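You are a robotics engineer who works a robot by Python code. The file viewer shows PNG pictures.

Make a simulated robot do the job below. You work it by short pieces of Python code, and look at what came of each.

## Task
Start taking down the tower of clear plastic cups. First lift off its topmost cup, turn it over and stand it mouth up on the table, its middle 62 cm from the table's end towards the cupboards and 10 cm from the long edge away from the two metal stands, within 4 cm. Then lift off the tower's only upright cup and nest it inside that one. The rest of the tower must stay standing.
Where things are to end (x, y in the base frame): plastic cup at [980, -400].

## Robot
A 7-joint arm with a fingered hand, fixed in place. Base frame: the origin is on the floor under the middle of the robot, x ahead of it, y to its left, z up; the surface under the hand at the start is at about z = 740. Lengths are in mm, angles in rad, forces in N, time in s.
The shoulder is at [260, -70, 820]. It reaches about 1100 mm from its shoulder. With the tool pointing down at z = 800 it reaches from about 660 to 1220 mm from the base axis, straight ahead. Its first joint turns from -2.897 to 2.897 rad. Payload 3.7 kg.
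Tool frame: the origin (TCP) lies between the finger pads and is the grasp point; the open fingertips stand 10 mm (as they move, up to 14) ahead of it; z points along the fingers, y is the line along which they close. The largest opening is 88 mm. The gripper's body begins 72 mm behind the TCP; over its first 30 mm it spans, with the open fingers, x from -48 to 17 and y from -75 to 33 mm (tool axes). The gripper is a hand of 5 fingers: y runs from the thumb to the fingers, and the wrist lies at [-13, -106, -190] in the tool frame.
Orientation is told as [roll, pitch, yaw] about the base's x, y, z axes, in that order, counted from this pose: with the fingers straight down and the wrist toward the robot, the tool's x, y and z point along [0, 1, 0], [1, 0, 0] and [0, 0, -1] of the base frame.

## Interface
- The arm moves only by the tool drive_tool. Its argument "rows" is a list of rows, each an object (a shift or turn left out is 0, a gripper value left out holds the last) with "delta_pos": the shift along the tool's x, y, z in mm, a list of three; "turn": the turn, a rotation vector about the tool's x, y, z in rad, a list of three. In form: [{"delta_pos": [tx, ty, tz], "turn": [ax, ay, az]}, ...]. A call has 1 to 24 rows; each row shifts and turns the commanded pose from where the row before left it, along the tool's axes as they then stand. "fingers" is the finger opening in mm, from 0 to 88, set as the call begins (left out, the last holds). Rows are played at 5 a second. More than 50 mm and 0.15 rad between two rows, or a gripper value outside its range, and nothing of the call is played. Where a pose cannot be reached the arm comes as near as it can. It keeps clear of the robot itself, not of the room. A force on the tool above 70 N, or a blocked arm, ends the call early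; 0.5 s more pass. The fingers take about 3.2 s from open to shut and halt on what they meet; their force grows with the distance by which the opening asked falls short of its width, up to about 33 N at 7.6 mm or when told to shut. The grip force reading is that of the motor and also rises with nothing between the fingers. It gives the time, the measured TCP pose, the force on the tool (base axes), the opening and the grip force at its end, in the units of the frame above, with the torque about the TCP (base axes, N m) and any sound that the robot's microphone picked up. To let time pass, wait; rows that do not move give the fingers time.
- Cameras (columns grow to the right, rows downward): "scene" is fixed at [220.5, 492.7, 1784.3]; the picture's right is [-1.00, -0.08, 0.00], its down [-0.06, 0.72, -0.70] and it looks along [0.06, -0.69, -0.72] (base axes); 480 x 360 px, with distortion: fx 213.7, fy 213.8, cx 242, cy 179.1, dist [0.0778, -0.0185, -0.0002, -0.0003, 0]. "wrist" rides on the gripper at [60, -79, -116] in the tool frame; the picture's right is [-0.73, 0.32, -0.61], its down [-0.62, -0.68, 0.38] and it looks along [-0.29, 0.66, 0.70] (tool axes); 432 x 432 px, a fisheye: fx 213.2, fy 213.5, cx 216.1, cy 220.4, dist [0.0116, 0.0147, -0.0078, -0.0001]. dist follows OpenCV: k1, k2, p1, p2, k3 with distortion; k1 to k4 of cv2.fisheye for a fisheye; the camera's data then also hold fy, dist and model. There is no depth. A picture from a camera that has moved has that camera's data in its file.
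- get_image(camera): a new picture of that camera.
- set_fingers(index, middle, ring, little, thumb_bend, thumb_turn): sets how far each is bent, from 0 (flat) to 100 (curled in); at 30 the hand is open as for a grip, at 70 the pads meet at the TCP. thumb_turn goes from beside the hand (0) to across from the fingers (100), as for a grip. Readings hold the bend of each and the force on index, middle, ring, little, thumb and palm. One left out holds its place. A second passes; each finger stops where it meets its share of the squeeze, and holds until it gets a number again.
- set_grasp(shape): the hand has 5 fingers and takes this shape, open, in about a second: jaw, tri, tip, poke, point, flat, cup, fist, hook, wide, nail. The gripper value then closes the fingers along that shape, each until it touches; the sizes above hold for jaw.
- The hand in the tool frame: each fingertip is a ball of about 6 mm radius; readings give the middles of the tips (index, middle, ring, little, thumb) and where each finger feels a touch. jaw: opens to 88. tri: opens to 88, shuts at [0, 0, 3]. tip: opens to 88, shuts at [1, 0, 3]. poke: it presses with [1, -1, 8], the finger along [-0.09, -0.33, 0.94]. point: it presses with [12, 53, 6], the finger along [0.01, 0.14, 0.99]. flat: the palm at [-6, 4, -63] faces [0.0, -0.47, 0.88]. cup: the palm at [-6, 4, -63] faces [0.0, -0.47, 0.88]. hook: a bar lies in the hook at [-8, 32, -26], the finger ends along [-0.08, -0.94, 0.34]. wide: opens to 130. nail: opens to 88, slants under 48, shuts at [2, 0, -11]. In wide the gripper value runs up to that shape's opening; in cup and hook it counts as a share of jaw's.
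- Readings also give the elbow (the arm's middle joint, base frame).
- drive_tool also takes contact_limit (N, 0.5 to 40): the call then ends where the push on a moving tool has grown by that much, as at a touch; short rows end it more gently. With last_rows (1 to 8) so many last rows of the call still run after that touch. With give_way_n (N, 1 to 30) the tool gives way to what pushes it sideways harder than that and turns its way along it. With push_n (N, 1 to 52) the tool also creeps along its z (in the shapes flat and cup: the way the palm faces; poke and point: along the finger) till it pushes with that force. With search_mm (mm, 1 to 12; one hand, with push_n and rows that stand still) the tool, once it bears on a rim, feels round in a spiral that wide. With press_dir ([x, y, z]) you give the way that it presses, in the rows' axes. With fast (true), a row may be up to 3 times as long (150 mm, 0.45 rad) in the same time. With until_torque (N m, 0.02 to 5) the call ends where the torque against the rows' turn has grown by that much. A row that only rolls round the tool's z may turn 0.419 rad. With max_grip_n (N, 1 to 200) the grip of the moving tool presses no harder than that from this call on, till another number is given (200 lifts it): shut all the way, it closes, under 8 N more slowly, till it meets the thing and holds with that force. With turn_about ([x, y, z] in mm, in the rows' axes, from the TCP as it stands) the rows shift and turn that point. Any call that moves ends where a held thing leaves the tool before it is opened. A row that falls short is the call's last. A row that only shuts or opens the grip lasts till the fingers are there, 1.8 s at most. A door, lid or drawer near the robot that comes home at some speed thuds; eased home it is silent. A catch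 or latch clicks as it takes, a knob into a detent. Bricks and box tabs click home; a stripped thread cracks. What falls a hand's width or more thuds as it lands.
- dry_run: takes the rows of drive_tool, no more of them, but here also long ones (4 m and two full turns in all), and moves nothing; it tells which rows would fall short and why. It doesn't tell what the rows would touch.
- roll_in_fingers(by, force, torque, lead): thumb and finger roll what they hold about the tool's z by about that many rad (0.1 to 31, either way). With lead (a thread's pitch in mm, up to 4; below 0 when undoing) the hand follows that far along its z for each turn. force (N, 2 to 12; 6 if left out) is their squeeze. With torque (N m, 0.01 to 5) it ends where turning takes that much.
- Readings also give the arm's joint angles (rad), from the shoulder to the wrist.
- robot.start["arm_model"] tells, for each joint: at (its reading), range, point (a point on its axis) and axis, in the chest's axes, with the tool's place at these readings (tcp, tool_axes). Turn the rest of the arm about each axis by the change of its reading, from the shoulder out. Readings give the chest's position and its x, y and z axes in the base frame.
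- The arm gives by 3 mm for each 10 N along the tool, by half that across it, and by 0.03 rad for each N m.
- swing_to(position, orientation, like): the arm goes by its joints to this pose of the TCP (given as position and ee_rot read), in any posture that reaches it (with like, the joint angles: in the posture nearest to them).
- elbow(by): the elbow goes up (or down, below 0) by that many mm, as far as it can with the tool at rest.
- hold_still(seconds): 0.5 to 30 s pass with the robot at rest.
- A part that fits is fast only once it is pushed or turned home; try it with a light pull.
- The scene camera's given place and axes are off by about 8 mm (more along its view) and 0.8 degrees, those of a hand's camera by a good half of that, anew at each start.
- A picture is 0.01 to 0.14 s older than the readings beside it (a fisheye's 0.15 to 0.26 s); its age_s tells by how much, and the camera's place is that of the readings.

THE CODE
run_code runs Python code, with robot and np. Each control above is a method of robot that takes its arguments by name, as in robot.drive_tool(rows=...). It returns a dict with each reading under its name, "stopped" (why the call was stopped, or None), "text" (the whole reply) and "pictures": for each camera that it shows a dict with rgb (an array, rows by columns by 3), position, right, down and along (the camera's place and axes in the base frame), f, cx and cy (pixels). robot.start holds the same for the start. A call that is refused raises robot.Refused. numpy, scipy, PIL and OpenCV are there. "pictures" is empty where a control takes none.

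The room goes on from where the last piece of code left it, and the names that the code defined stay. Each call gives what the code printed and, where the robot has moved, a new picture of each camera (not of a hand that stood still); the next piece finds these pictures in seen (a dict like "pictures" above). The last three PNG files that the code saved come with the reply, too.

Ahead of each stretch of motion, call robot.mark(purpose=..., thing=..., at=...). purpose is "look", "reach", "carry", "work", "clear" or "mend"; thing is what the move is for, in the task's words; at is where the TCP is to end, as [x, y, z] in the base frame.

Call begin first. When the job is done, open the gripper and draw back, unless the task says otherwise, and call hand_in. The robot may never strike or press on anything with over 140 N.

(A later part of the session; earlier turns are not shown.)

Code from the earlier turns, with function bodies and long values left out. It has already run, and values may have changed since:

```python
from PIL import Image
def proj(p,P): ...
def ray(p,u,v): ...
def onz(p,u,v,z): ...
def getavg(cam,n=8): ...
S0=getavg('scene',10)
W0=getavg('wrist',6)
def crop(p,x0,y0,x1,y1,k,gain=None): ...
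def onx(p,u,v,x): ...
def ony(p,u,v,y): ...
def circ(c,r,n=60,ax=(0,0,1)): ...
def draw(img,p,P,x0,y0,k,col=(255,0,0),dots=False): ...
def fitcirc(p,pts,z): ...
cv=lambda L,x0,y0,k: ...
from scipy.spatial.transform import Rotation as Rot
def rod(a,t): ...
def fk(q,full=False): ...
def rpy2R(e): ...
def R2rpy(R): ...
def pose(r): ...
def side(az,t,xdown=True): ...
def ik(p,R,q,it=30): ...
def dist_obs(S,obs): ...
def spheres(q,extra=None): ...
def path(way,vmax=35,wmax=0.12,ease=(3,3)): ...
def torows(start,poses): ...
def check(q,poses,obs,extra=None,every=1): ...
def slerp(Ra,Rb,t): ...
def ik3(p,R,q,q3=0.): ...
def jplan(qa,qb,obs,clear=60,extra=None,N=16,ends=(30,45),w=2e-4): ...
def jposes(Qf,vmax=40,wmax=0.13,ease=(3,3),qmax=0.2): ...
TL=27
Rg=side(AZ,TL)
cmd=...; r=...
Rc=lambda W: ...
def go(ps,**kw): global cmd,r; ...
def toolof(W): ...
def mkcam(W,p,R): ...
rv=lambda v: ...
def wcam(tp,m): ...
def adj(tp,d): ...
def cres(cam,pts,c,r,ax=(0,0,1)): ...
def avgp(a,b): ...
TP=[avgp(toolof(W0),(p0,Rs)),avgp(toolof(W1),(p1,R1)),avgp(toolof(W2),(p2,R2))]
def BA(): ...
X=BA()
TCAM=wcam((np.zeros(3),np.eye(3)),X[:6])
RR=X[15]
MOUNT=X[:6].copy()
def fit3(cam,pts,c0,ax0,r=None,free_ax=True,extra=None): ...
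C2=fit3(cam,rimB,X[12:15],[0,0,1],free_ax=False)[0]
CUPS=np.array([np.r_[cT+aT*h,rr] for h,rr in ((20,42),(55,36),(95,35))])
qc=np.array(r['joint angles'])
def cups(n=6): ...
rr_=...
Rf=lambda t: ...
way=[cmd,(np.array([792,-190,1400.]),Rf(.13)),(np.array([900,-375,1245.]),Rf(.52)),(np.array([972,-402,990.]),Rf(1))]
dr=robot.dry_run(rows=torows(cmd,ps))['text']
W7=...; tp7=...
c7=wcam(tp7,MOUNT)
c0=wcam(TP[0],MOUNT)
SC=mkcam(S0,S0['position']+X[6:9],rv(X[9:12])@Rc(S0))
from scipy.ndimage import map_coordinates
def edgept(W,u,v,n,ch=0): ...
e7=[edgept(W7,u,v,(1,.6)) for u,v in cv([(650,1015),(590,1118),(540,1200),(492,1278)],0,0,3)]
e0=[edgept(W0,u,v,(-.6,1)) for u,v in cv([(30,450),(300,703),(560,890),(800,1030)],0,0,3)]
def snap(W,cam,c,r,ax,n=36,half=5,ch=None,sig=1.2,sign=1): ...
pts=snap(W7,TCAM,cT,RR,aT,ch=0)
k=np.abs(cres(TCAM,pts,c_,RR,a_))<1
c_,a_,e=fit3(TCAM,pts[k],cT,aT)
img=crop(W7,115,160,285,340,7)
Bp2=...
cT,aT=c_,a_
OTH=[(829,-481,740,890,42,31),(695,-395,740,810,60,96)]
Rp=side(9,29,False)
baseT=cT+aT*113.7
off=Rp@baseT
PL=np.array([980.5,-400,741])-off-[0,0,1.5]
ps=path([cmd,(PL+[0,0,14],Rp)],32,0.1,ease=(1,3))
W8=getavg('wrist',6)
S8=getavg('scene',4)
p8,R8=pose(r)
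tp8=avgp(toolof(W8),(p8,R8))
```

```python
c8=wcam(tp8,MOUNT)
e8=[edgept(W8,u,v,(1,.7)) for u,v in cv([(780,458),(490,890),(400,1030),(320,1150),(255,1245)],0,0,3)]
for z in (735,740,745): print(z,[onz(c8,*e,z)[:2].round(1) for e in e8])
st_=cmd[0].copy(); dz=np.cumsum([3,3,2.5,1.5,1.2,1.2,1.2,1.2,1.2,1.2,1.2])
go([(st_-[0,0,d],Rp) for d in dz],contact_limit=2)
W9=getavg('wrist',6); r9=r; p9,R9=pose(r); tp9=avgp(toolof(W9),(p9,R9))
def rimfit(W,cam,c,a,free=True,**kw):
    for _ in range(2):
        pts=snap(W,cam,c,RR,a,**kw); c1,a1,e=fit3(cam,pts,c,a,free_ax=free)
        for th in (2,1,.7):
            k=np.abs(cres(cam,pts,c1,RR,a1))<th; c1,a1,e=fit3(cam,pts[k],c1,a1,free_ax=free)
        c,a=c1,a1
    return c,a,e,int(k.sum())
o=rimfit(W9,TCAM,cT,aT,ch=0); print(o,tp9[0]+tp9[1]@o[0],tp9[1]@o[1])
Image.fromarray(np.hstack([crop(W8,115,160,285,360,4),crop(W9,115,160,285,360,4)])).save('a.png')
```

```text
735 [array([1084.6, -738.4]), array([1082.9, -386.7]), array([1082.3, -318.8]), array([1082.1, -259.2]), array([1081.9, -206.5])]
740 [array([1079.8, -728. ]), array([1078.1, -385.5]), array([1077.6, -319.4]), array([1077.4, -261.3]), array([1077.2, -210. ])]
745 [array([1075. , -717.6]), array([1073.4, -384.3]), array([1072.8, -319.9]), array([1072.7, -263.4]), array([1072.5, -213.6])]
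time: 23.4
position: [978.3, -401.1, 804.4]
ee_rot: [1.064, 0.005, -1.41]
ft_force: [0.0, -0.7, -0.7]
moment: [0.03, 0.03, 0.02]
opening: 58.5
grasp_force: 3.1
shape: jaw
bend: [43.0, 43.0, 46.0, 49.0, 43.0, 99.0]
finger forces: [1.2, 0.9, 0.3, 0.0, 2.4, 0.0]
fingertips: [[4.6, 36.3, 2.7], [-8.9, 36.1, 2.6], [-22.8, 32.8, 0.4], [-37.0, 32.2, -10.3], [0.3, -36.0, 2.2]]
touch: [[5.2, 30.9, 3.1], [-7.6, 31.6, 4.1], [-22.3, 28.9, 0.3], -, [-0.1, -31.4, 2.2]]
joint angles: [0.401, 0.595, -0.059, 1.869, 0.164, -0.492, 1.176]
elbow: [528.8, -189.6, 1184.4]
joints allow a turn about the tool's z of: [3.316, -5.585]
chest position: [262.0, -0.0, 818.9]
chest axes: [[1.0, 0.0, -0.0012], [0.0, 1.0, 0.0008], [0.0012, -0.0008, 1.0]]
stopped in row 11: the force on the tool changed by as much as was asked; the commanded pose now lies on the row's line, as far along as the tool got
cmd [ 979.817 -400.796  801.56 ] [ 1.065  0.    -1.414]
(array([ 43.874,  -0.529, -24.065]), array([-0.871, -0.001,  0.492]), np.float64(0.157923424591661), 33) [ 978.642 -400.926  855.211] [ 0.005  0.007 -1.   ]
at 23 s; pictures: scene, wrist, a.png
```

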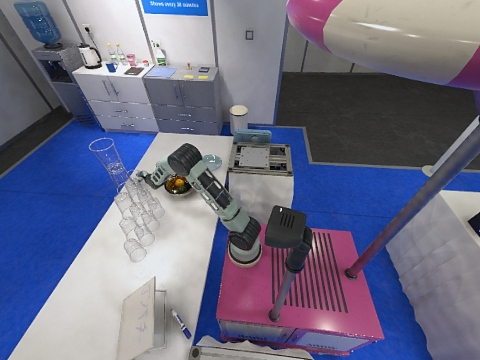

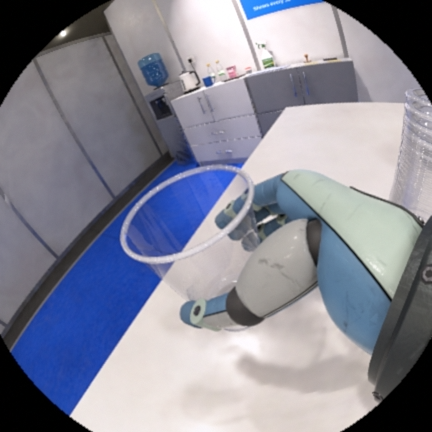

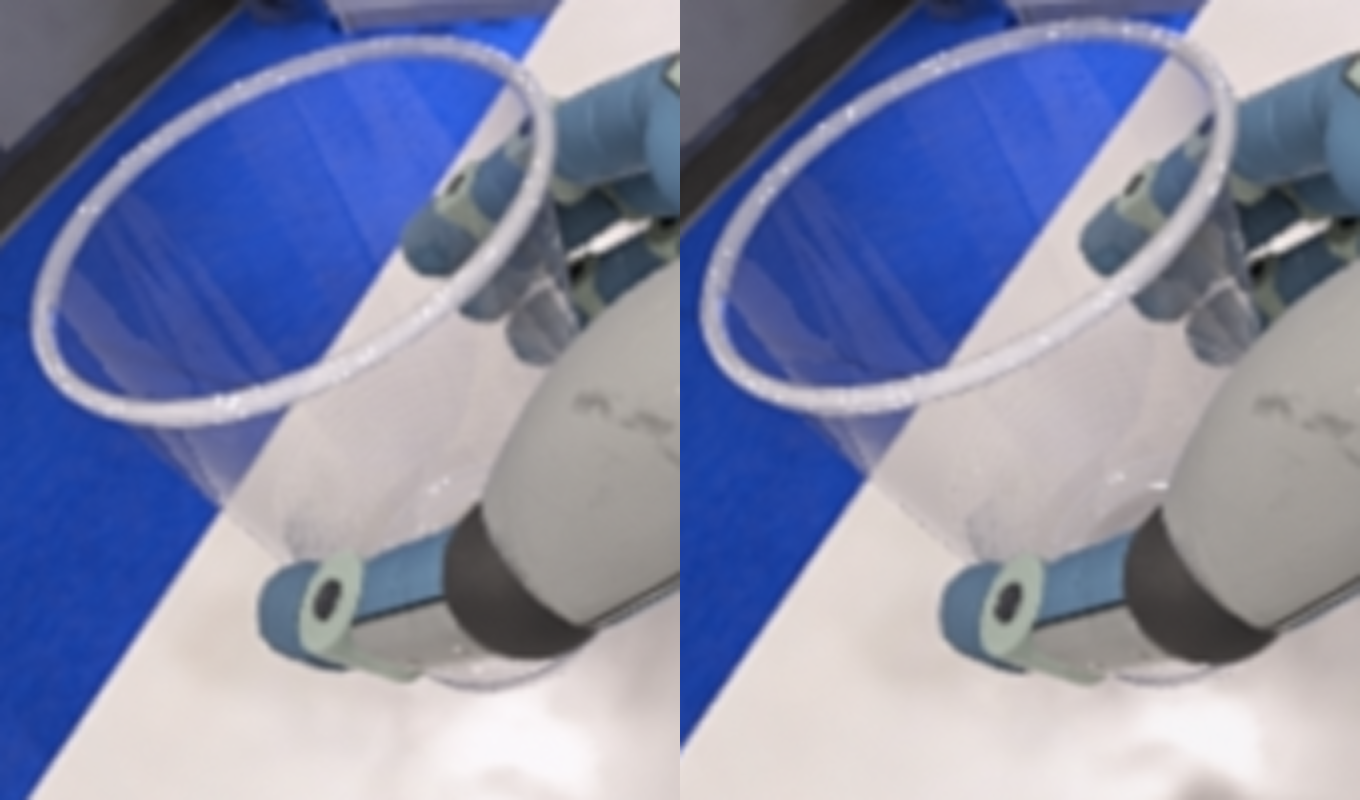

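```python
cmd=(np.array([979.8,-400.8,803.4]),Rp)
f9=np.array([np.cos(np.radians(9)),np.sin(np.radians(9)),0])
UP=cmd[0]-f9*38+[0,0,115]
ps=path([cmd,(cmd[0]-f9*20+[0,0,16],Rp),(cmd[0]-f9*35+[0,0,52],Rp),(UP,Rp)],22,0.1,ease=(3,1))
check(np.array(r['joint angles']),ps,cups(5)+OTH)
robot.mark(purpose='clear',thing='topmost cup',at=[float(round(x)) for x in UP])
go([cmd]*6+ps,fingers=88)
W10=getavg('wrist',8); r10=r; p10,R10=pose(r); tp10=avgp(toolof(W10),(p10,R10)); c10=wcam(tp10,MOUNT)
img=crop(W10,130,230,330,432,6); Image.fromarray(crop(W10,130,230,330,432,6,(150,255))).save('b.png')
draw(img,c10,circ([978.6,-400.9,855.2],RR),130,230,6); Image.fromarray(img).save('a.png')
```

```text
0 [ 975. -401.  806.] [ 0.4   0.59 -0.06  1.87  0.17 -0.5   1.17] wr [ 789. -324.  887.] el [ 531. -187. 1184.] (22.1, 23, 12) (34.4, 8, 12) zmin 775
1 [ 967. -403.  813.] [ 0.41  0.57 -0.06  1.89  0.15 -0.5   1.18] wr [ 780. -325.  894.] el [ 523. -187. 1189.] (26.6, 23, 12) (39.0, 8, 12) zmin 781
2 [ 956. -405.  825.] [ 0.43  0.54 -0.06  1.91  0.14 -0.49  1.19] wr [ 770. -327.  906.] el [ 511. -185. 1198.] (22.4, 11, 11) (49.7, 8, 12) zmin 793
3 [ 948. -406.  844.] [ 0.43  0.5  -0.05  1.93  0.13 -0.46  1.19] wr [ 761. -328.  925.] el [ 496. -181. 1209.] (16.0, 11, 11) (69.1, 8, 12) zmin 812
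4 [ 944. -407.  865.] [ 0.44  0.46 -0.06  1.92  0.13 -0.42  1.18] wr [ 757. -329.  946.] el [ 483. -175. 1218.] (13.7, 11, 11) (80.4, 6, 4) zmin 833
5 [ 942. -407.  886.] [ 0.43  0.43 -0.06  1.91  0.13 -0.37  1.18] wr [ 756. -329.  967.] el [ 472. -170. 1226.] (13.7, 11, 11) (83.7, 7, 4) zmin 855
6 [ 942. -407.  908.] [ 0.43  0.4  -0.07  1.89  0.14 -0.33  1.17] wr [ 755. -329.  989.] el [ 462. -164. 1232.] (19.0, 11, 11) (88.0, 7, 4) zmin 876
7 [ 942. -407.  918.] [ 0.42  0.39 -0.08  1.88  0.15 -0.31  1.16] wr [ 756. -329.  999.] el [ 457. -161. 1235.] (26.0, 11, 11) (91.1, 7, 4) zmin 887
time: 27.6
position: [940.8, -405.4, 917.9]
ee_rot: [1.063, 0.005, -1.411]
ft_force: [-0.2, 1.0, -0.9]
moment: [-0.01, 0.01, -0.04]
opening: 87.8
grasp_force: 0.1
shape: jaw
bend: [30.0, 30.0, 30.0, 30.0, 30.0, 97.0]
finger forces: [0.1, 0.0, 0.0, 0.1, 0.0, 0.1]
fingertips: [[5.6, 48.8, 1.9], [-9.6, 49.7, 3.5], [-22.5, 50.8, -0.5], [-36.4, 48.6, -15.4], [-0.2, -49.7, 1.4]]
joint angles: [0.431, 0.384, -0.065, 1.887, 0.147, -0.3, 1.157]
elbow: [451.3, -159.9, 1235.6]
joints allow a turn about the tool's z of: [3.142, -6.283]
chest position: [262.0, 0.1, 819.0]
chest axes: [[1.0, 0.0, -0.0012], [0.0, 1.0, 0.0008], [0.0012, -0.0008, 1.0]]
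cmd [ 942.268 -406.745  918.4  ] [ 1.065  0.    -1.414]
at 28 s; pictures: scene, wrist, b.png, a.png
```

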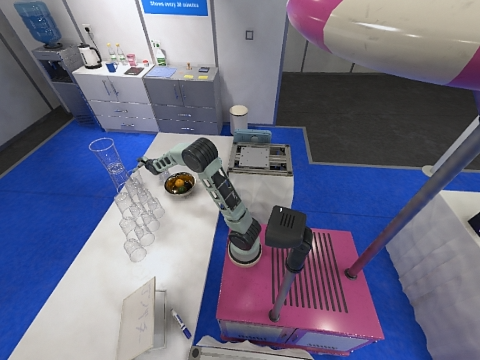

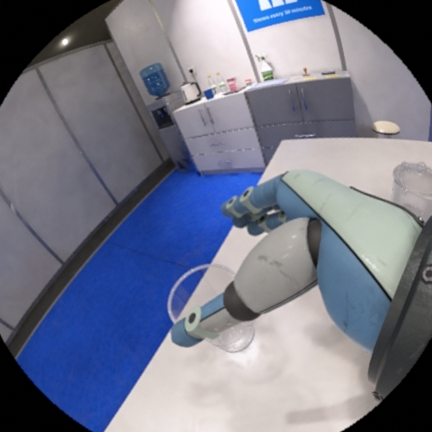

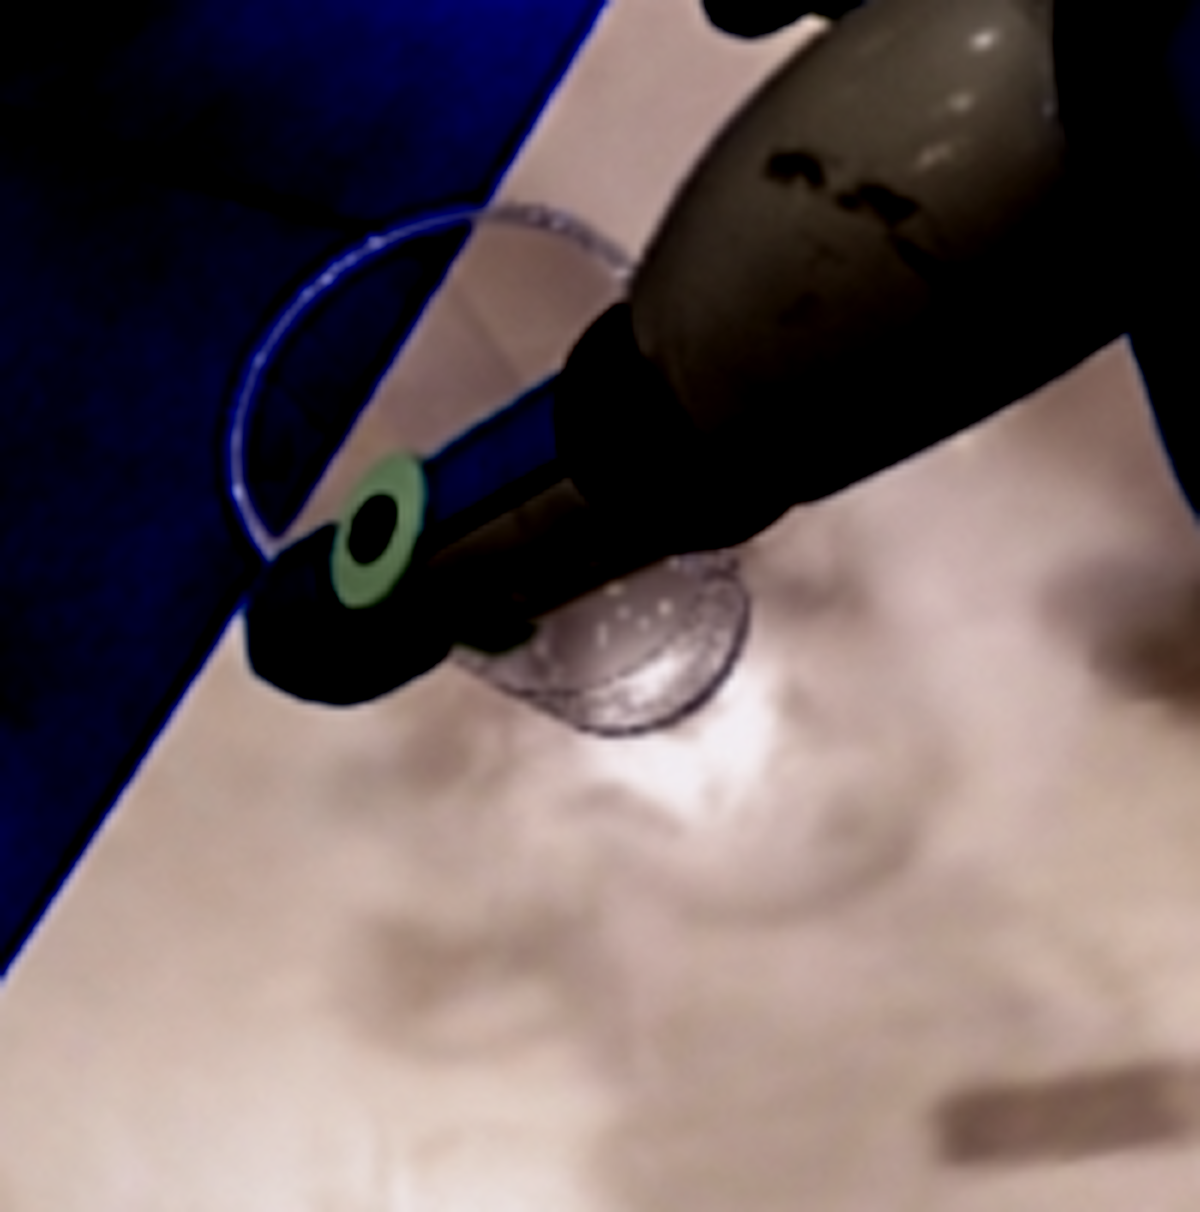

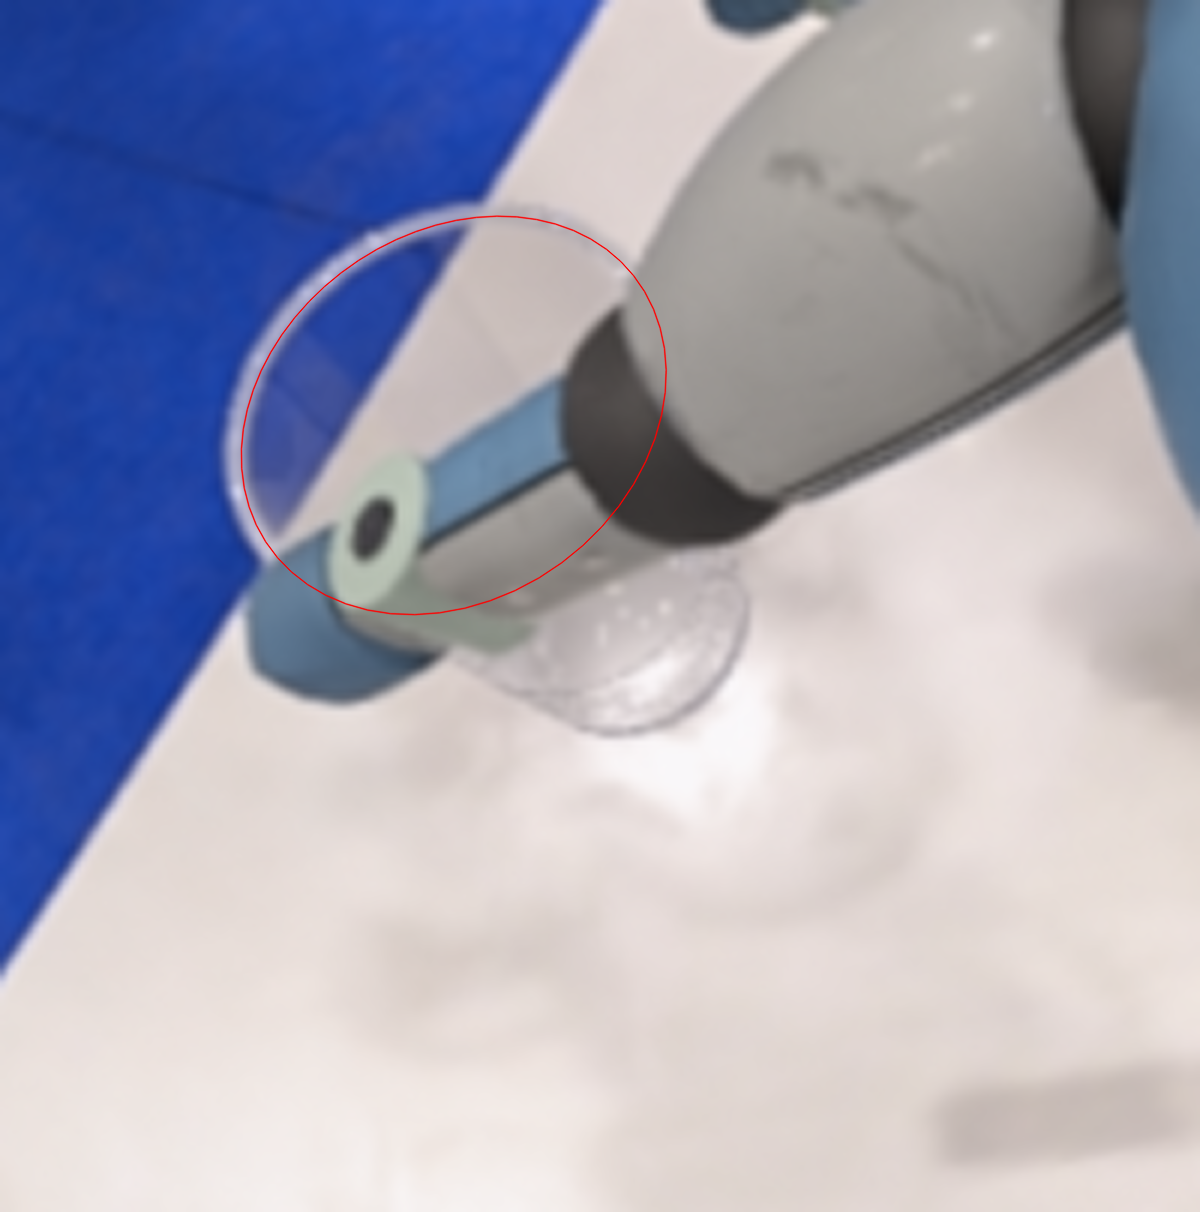

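```python
C1=np.r_[fitcirc(c10,cv([(265,548),(236,480),(243,410),(275,335),(330,278),(400,232),(480,213),(560,222),(620,262)],130,230,6),855.2)[0]]; print(C1); C1=np.r_[C1[:2],855.2]
Rt=rpy2R([0,0,np.radians(-5)])
G2=C2-Rt@np.array([-2,0.7,-3.5]); Hov2=G2+[0,0,38]; print(G2)
qc=np.array(r['joint angles'])
qh=ik3(Hov2,Rt,[0,.3,0,.6,0,1.7,0]); print(qh,ik(G2,Rt,qh))
obs=cups(5)+OTH+[(C1[0],C1[1],741,857,30,39)]
Q2=jplan(qc,qh,obs,clear=70,ends=(25,24),w=6e-4,N=20)
ps=jposes(Q2,42,0.13,ease=(2,3)); print(len(ps)); check(qc,ps,obs)
print(robot.dry_run(rows=torows(cmd,ps[:24]))['text'])
```

```text
[ 979.267 -400.921   37.748]
[ 778.637  -90.698 1313.148]
[ 0.06   0.101  0.     0.89  -0.017  1.505  0.023] [ 0.06   0.036 -0.     1.082 -0.017  1.379  0.025]
18
0 [ 941. -400.  934.] [ 0.42  0.36 -0.07  1.87  0.14 -0.25  1.14] wr [ 754. -326. 1019.] el [ 446. -156. 1241.] (40.8, 11, 11) (95.0, 8, 4) zmin 903
1 [ 939. -391.  959.] [ 0.41  0.32 -0.08  1.84  0.12 -0.15  1.11] wr [ 754. -323. 1051.] el [ 432. -148. 1248.] (63.5, 8, 11) (105.6, 8, 4) zmin 930
2 [ 933. -377.  998.] [ 0.42  0.27 -0.06  1.8   0.08 -0.01  1.07] wr [ 750. -317. 1099.] el [ 410. -138. 1258.] (100.9, 8, 11) (108.6, 7, 7) zmin 972
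3 [ 925. -364. 1036.] [0.46 0.22 0.   1.75 0.04 0.12 1.02] wr [ 744. -310. 1145.] el [ 388. -133. 1266.] (107.1, 23, 7) (118.8, 7, 7) zmin 1013
4 [ 915. -351. 1074.] [0.52 0.18 0.07 1.69 0.03 0.24 0.94] wr [ 737. -304. 1190.] el [ 369. -128. 1271.] (123.7, 23, 7) (133.3, 6, 10) zmin 1053
5 [ 902. -340. 1111.] [0.56 0.14 0.12 1.64 0.04 0.36 0.84] wr [ 727. -297. 1234.] el [ 353. -121. 1276.] (120.5, 23, 10) (128.1, 7, 10) zmin 1093
6 [ 887. -328. 1148.] [0.58 0.1  0.15 1.57 0.04 0.48 0.74] wr [ 716. -289. 1277.] el [ 339. -113. 1279.] (107.0, 24, 10) (122.3, 7, 10) zmin 1132
7 [ 870. -317. 1184.] [0.59 0.07 0.16 1.51 0.05 0.6  0.65] wr [ 703. -279. 1318.] el [ 327. -106. 1282.] (86.7, 24, 10) (116.1, 8, 10) zmin 1167
8 [ 852. -304. 1218.] [0.59 0.05 0.17 1.44 0.04 0.71 0.56] wr [ 690. -267. 1359.] el [ 317.  -99. 1283.] (70.9, 24, 10) (116.6, 8, 10) zmin 1201
9 [ 833. -289. 1252.] [0.59 0.03 0.18 1.37 0.03 0.83 0.47] wr [ 676. -254. 1398.] el [ 309.  -93. 1285.] (68.0, 24, 10) (126.3, 8, 10) zmin 1233
10 [ 813. -271. 1283.] [0.58 0.01 0.19 1.29 0.02 0.95 0.38] wr [ 662. -237. 1436.] el [ 304.  -88. 1286.] (77.8, 24, 10) (142.5, 8, 10) zmin 1264
11 [ 795. -248. 1311.] [ 0.57  0.    0.21  1.21 -0.    1.07  0.3 ] wr [ 650. -216. 1471.] el [ 302.  -85. 1286.] (84.0, 4, 10) (161.5, 8, 10) zmin 1293
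12 [ 781. -220. 1333.] [ 0.54  0.01  0.23  1.12 -0.02  1.19  0.22] wr [ 644. -192. 1500.] el [ 304.  -84. 1286.] (65.2, 4, 10) (177.3, 8, 10) zmin 1316
13 [ 775. -187. 1346.] [ 0.5   0.03  0.27  1.05 -0.04  1.3   0.15] wr [ 645. -167. 1520.] el [ 312.  -85. 1285.] (48.3, 4, 10) (184.9, 7, 10) zmin 1331
14 [ 775. -150. 1351.] [ 0.46  0.05  0.31  0.98 -0.06  1.39  0.11] wr [ 654. -139. 1532.] el [ 325.  -87. 1283.] (33.5, 4, 10) (184.8, 7, 10) zmin 1338
15 [ 777. -121. 1352.] [ 0.42  0.08  0.35  0.93 -0.07  1.45  0.08] wr [ 663. -117. 1537.] el [ 337.  -87. 1281.] (27.2, 4, 10) (182.3, 6, 10) zmin 1341
16 [ 778. -101. 1351.] [ 0.39  0.1   0.37  0.9  -0.08  1.49  0.07] wr [ 669. -102. 1540.] el [ 345.  -87. 1280.] (25.7, 0, 10) (179.4, 6, 10) zmin 1341
17 [ 779.  -91. 1351.] [ 0.37  0.11  0.38  0.89 -0.09  1.51  0.06] wr [ 672.  -94. 1541.] el [ 349.  -87. 1279.] (24.0, 1, 10) (178.2, 6, 10) zmin 1340
every row is in reach
fingertips at the last pose, as now bent (base frame): [[827.0, -90.0, 1350.0], [827.0, -104.0, 1349.0], [827.0, -118.0, 1352.0], [823.0, -130.0, 1368.0], [728.0, -86.0, 1351.0]]
at 28 s; pictures: scene, wrist
```

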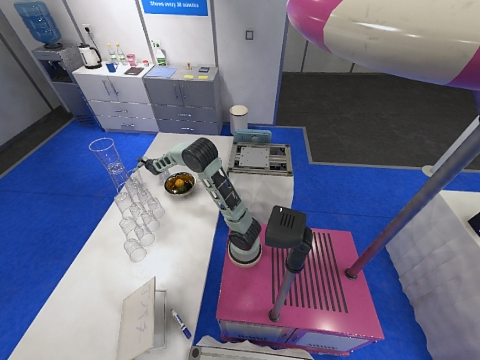

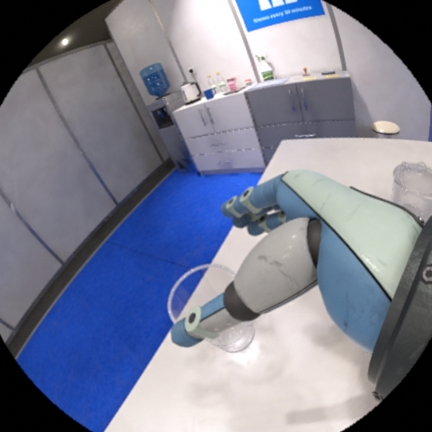

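```python
Hov2=G2+[0,0,40]; qh=ik3(Hov2,Rt,qh)
Q2=jplan(qc,qh,obs,clear=82,ends=(25,34),w=8e-4,N=20)
ps=jposes(Q2,37,0.12,ease=(2,3)); print(len(ps)); check(qc,ps,obs,every=2)
dr=robot.dry_run(rows=torows(cmd,ps))['text']; print(dr)
if 'every row' in dr:
    robot.mark(purpose='reach',thing="the tower's upright cup",at=[float(round(x)) for x in G2])
    go(ps)
    W11=getavg('wrist',8); S11=getavg('scene',4); r11=r; p11,R11=pose(r); tp11=avgp(toolof(W11),(p11,R11)); c11=wcam(tp11,MOUNT); print(toolof(W11)[0])
    img=crop(W11,130,180,310,360,6); Image.fromarray(img).save('b.png')
    draw(img,c11,circ(C2,RR),130,180,6); Image.fromarray(img).save('a.png')
    Image.fromarray(crop(S11,55,70,195,200,8)).save('c.png')
```

```text
21
0 [ 943. -403.  932.] [ 0.43  0.37 -0.07  1.87  0.14 -0.26  1.14] wr [ 756. -328. 1016.] el [ 449. -158. 1239.] (39.6, 11, 11) (95.5, 8, 4) zmin 901
2 [ 946. -391.  992.] [ 0.42  0.31 -0.07  1.78  0.08 -0.07  1.08] wr [ 760. -326. 1085.] el [ 425. -145. 1252.] (96.9, 8, 11) (110.3, 6, 7) zmin 966
4 [ 936. -376. 1062.] [0.48 0.23 0.01 1.68 0.   0.13 0.98] wr [ 752. -320. 1165.] el [ 392. -137. 1264.] (121.8, 23, 7) (132.2, 7, 7) zmin 1043
6 [ 914. -360. 1129.] [ 0.56  0.16  0.11  1.59 -0.01  0.32  0.82] wr [ 735. -308. 1241.] el [ 362. -127. 1273.] (128.8, 23, 10) (133.6, 6, 10) zmin 1111
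8 [ 884. -342. 1192.] [ 0.59  0.1   0.15  1.49 -0.01  0.5   0.65] wr [ 710. -291. 1313.] el [ 336. -113. 1280.] (102.2, 24, 10) (123.9, 7, 10) zmin 1171
10 [ 847. -319. 1251.] [ 0.6   0.04  0.17  1.4  -0.02  0.69  0.5 ] wr [ 681. -268. 1381.] el [ 314.  -97. 1284.] (78.3, 24, 10) (127.7, 8, 10) zmin 1227
12 [ 807. -289. 1303.] [ 0.59 -0.01  0.18  1.29 -0.03  0.88  0.35] wr [ 649. -238. 1444.] el [ 296.  -84. 1286.] (88.8, 24, 10) (154.5, 8, 10) zmin 1279
14 [ 770. -245. 1346.] [ 0.56 -0.03  0.21  1.16 -0.05  1.1   0.2 ] wr [ 624. -199. 1500.] el [ 289.  -77. 1287.] (91.5, 4, 10) (189.8, 8, 10) zmin 1324
16 [ 762. -179. 1363.] [ 0.49  0.01  0.28  1.02 -0.06  1.32  0.1 ] wr [ 631. -152. 1535.] el [ 306.  -81. 1286.] (59.9, 4, 10) (201.6, 7, 10) zmin 1347
18 [ 774. -117. 1358.] [ 0.41  0.08  0.36  0.92 -0.08  1.46  0.07] wr [ 659. -112. 1543.] el [ 337.  -87. 1281.] (33.2, 4, 10) (187.5, 6, 10) zmin 1346
20 [ 779.  -91. 1353.] [ 0.37  0.11  0.39  0.88 -0.1   1.51  0.06] wr [ 672.  -94. 1543.] el [ 351.  -88. 1279.] (25.9, 1, 10) (179.3, 6, 10) zmin 1342
every row is in reach
fingertips at the last pose, as now bent (base frame): [[827.0, -90.0, 1353.0], [827.0, -104.0, 1352.0], [827.0, -118.0, 1355.0], [822.0, -131.0, 1371.0], [728.0, -86.0, 1354.0]]
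time: 32.3
position: [777.5, -91.2, 1354.3]
ee_rot: [0.002, 0.0, -0.088]
ft_force: [0.5, 0.0, -1.0]
moment: [0.01, -0.01, -0.02]
opening: 87.8
grasp_force: 0.1
shape: jaw
bend: [30.0, 30.0, 30.0, 30.0, 30.0, 97.0]
finger forces: [0.0, 0.0, 0.0, 0.1, 0.1, 0.0]
fingertips: [[5.6, 48.8, 1.9], [-9.6, 49.7, 3.5], [-22.5, 50.8, -0.5], [-36.4, 48.6, -15.4], [0.4, -50.8, 0.9]]
joint angles: [0.274, 0.11, 0.271, 0.871, -0.072, 1.518, 0.052]
elbow: [350.9, -82.7, 1278.4]
joints allow a turn about the tool's z of: [1.047, -1.222]
chest position: [261.8, 0.4, 819.0]
chest axes: [[1.0, 0.0, -0.001], [0.0, 1.0, 0.0004], [0.001, -0.0004, 1.0]]
cmd [ 778.637  -90.698 1353.148] [ 0.     0.    -0.087]
[ 779.476  -90.374 1355.55 ]
at 32 s; pictures: scene, wrist, b.png, a.png, c.png
```

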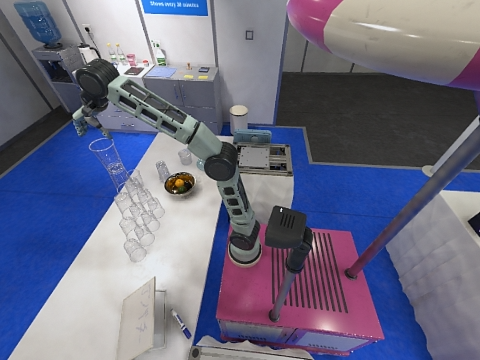

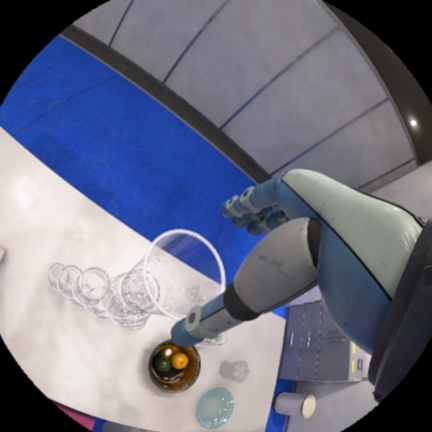

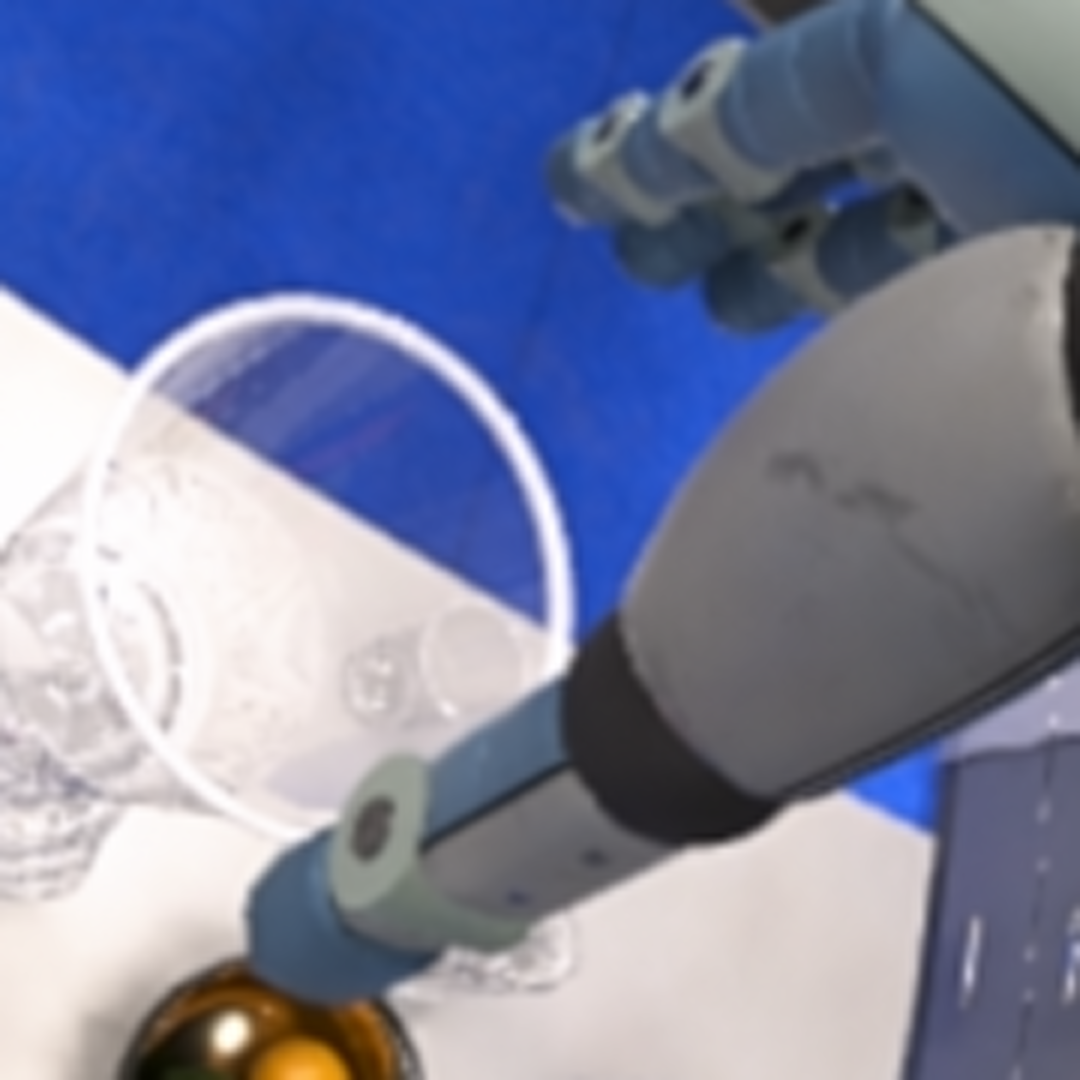

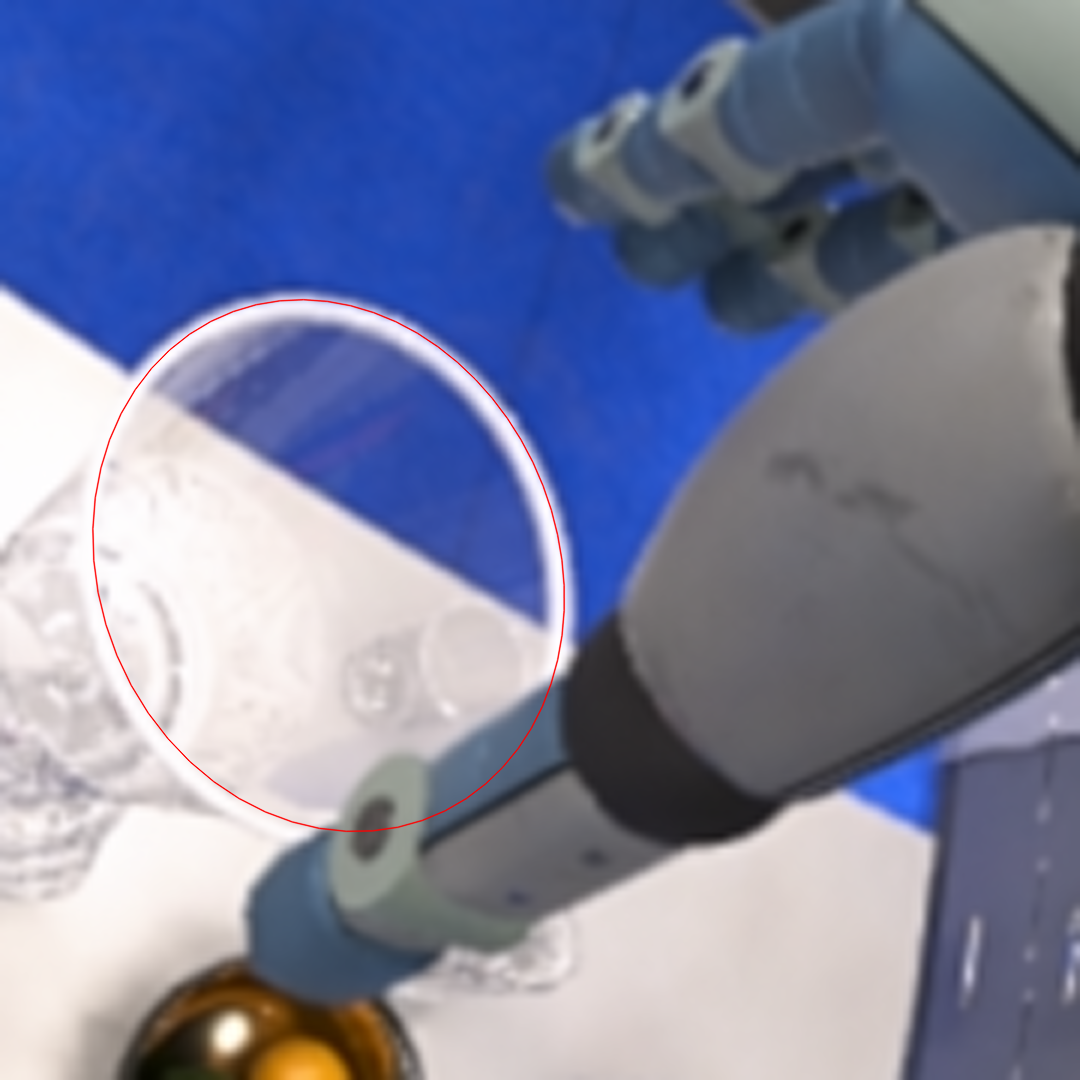

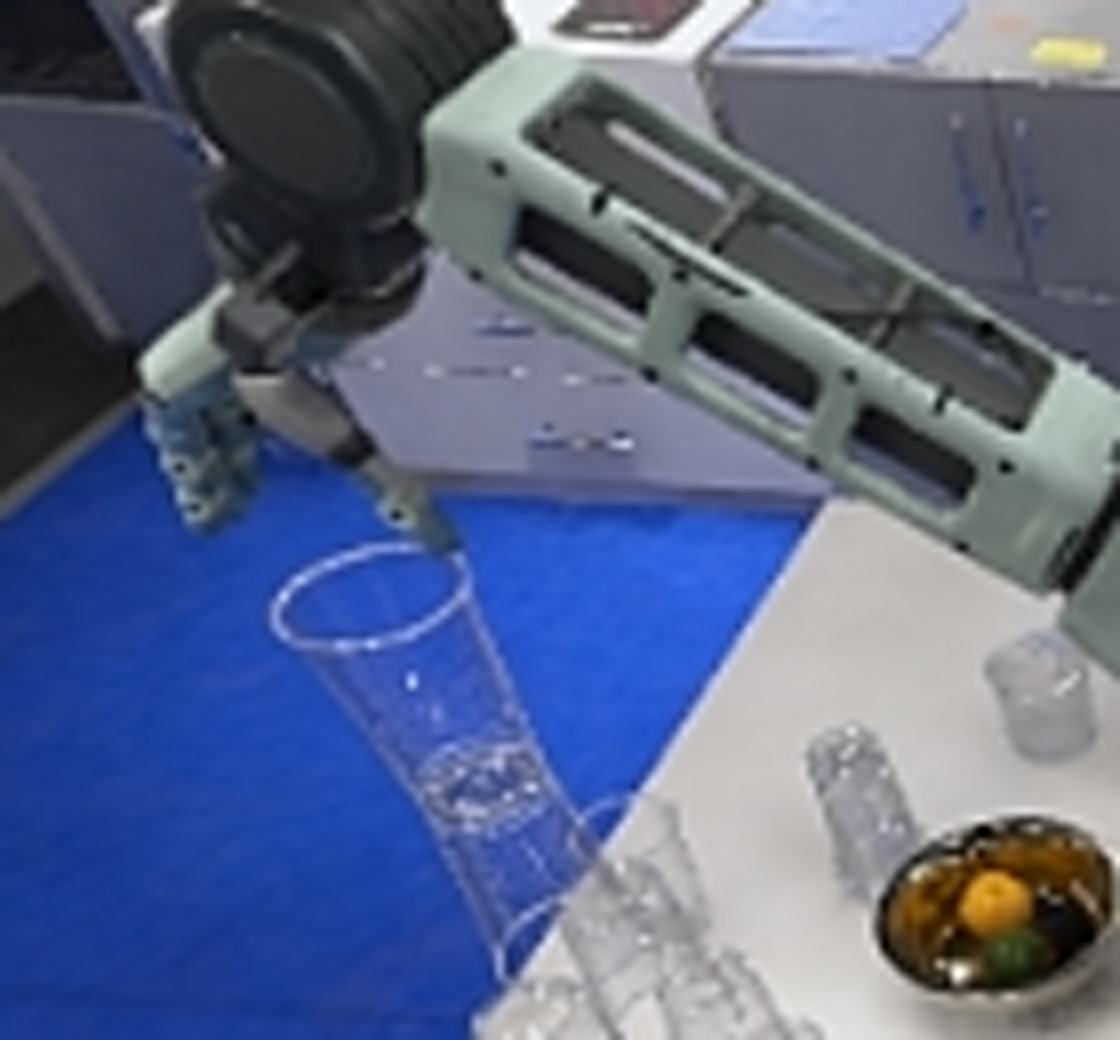

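```python
o=rimfit(W11,TCAM,(C2-tp11[0])@tp11[1],tp11[1].T@[0,0,-1.],free=False,ch=1); print(o,tp11[0]+tp11[1]@o[0])
want=np.array([-2,1.2,-3.5]); G2=cmd[0]+cmd[1]@(o[0]-want); print(G2)
if np.linalg.norm(G2-(Hov2-[0,0,40]))<4:
    go(path([cmd,(np.r_[G2[:2],G2[2]+20],Rt),(G2,Rt)],10,0.1,ease=(1,2)))
    W12=getavg('wrist',8); S12=getavg('scene',4); r12=r; p12,R12=pose(r); tp12=avgp(toolof(W12),(p12,R12))
    o=rimfit(W12,TCAM,want,tp12[1].T@[0,0,-1.],free=False,ch=1); print(o,tp12[0]+tp12[1]@o[0])
    img=crop(W12,140,180,310,360,7); Image.fromarray(img).save('b.png')
    draw(img,TCAM,circ(o[0],RR,ax=o[1]),140,180,7)
    for t in r['fingertips']: draw(img,TCAM,circ(t,6,ax=t-TCAM['position']),140,180,7,(255,255,0))
    Image.fromarray(img).save('a.png')
    Image.fromarray(crop(S12,70,110,145,185,14)).save('c.png')
```

```text
(array([-2.343,  0.113, 39.457]), array([-0.001,  0.   ,  1.   ]), np.float64(0.2032382817708758), 24) [ 778.389  -93.087 1315.466]
[ 777.524  -90.945 1310.191]
time: 33.8
position: [776.6, -92.4, 1312.4]
ee_rot: [0.0, 0.0, -0.088]
ft_force: [0.1, 0.4, -0.2]
moment: [-0.02, 0.03, -0.01]
opening: 87.8
grasp_force: 0.0
shape: jaw
bend: [30.0, 30.0, 30.0, 30.0, 30.0, 97.0]
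finger forces: [0.0, 0.0, 0.1, 0.0, 0.0, 0.0]
fingertips: [[5.6, 48.8, 1.9], [-9.6, 49.7, 3.5], [-22.5, 50.8, -0.5], [-36.4, 48.6, -15.4], [0.4, -50.8, 0.9]]
joint angles: [0.298, 0.031, 0.251, 1.089, -0.031, 1.375, 0.035]
elbow: [317.8, -75.3, 1284.4]
joints allow a turn about the tool's z of: [1.222, -1.396]
chest position: [261.8, 0.4, 819.0]
chest axes: [[1.0, 0.0, -0.001], [0.0, 1.0, 0.0004], [0.001, -0.0004, 1.0]]
cmd [ 777.524  -90.945 1310.191] [ 0.     0.    -0.087]
(array([-1.143,  2.356, -0.164]), array([-0.,  0.,  1.]), np.float64(0.2484747296667754), 23) [ 779.173  -93.103 1312.9  ]
at 34 s; pictures: scene, wrist, b.png, a.png, c.png
```

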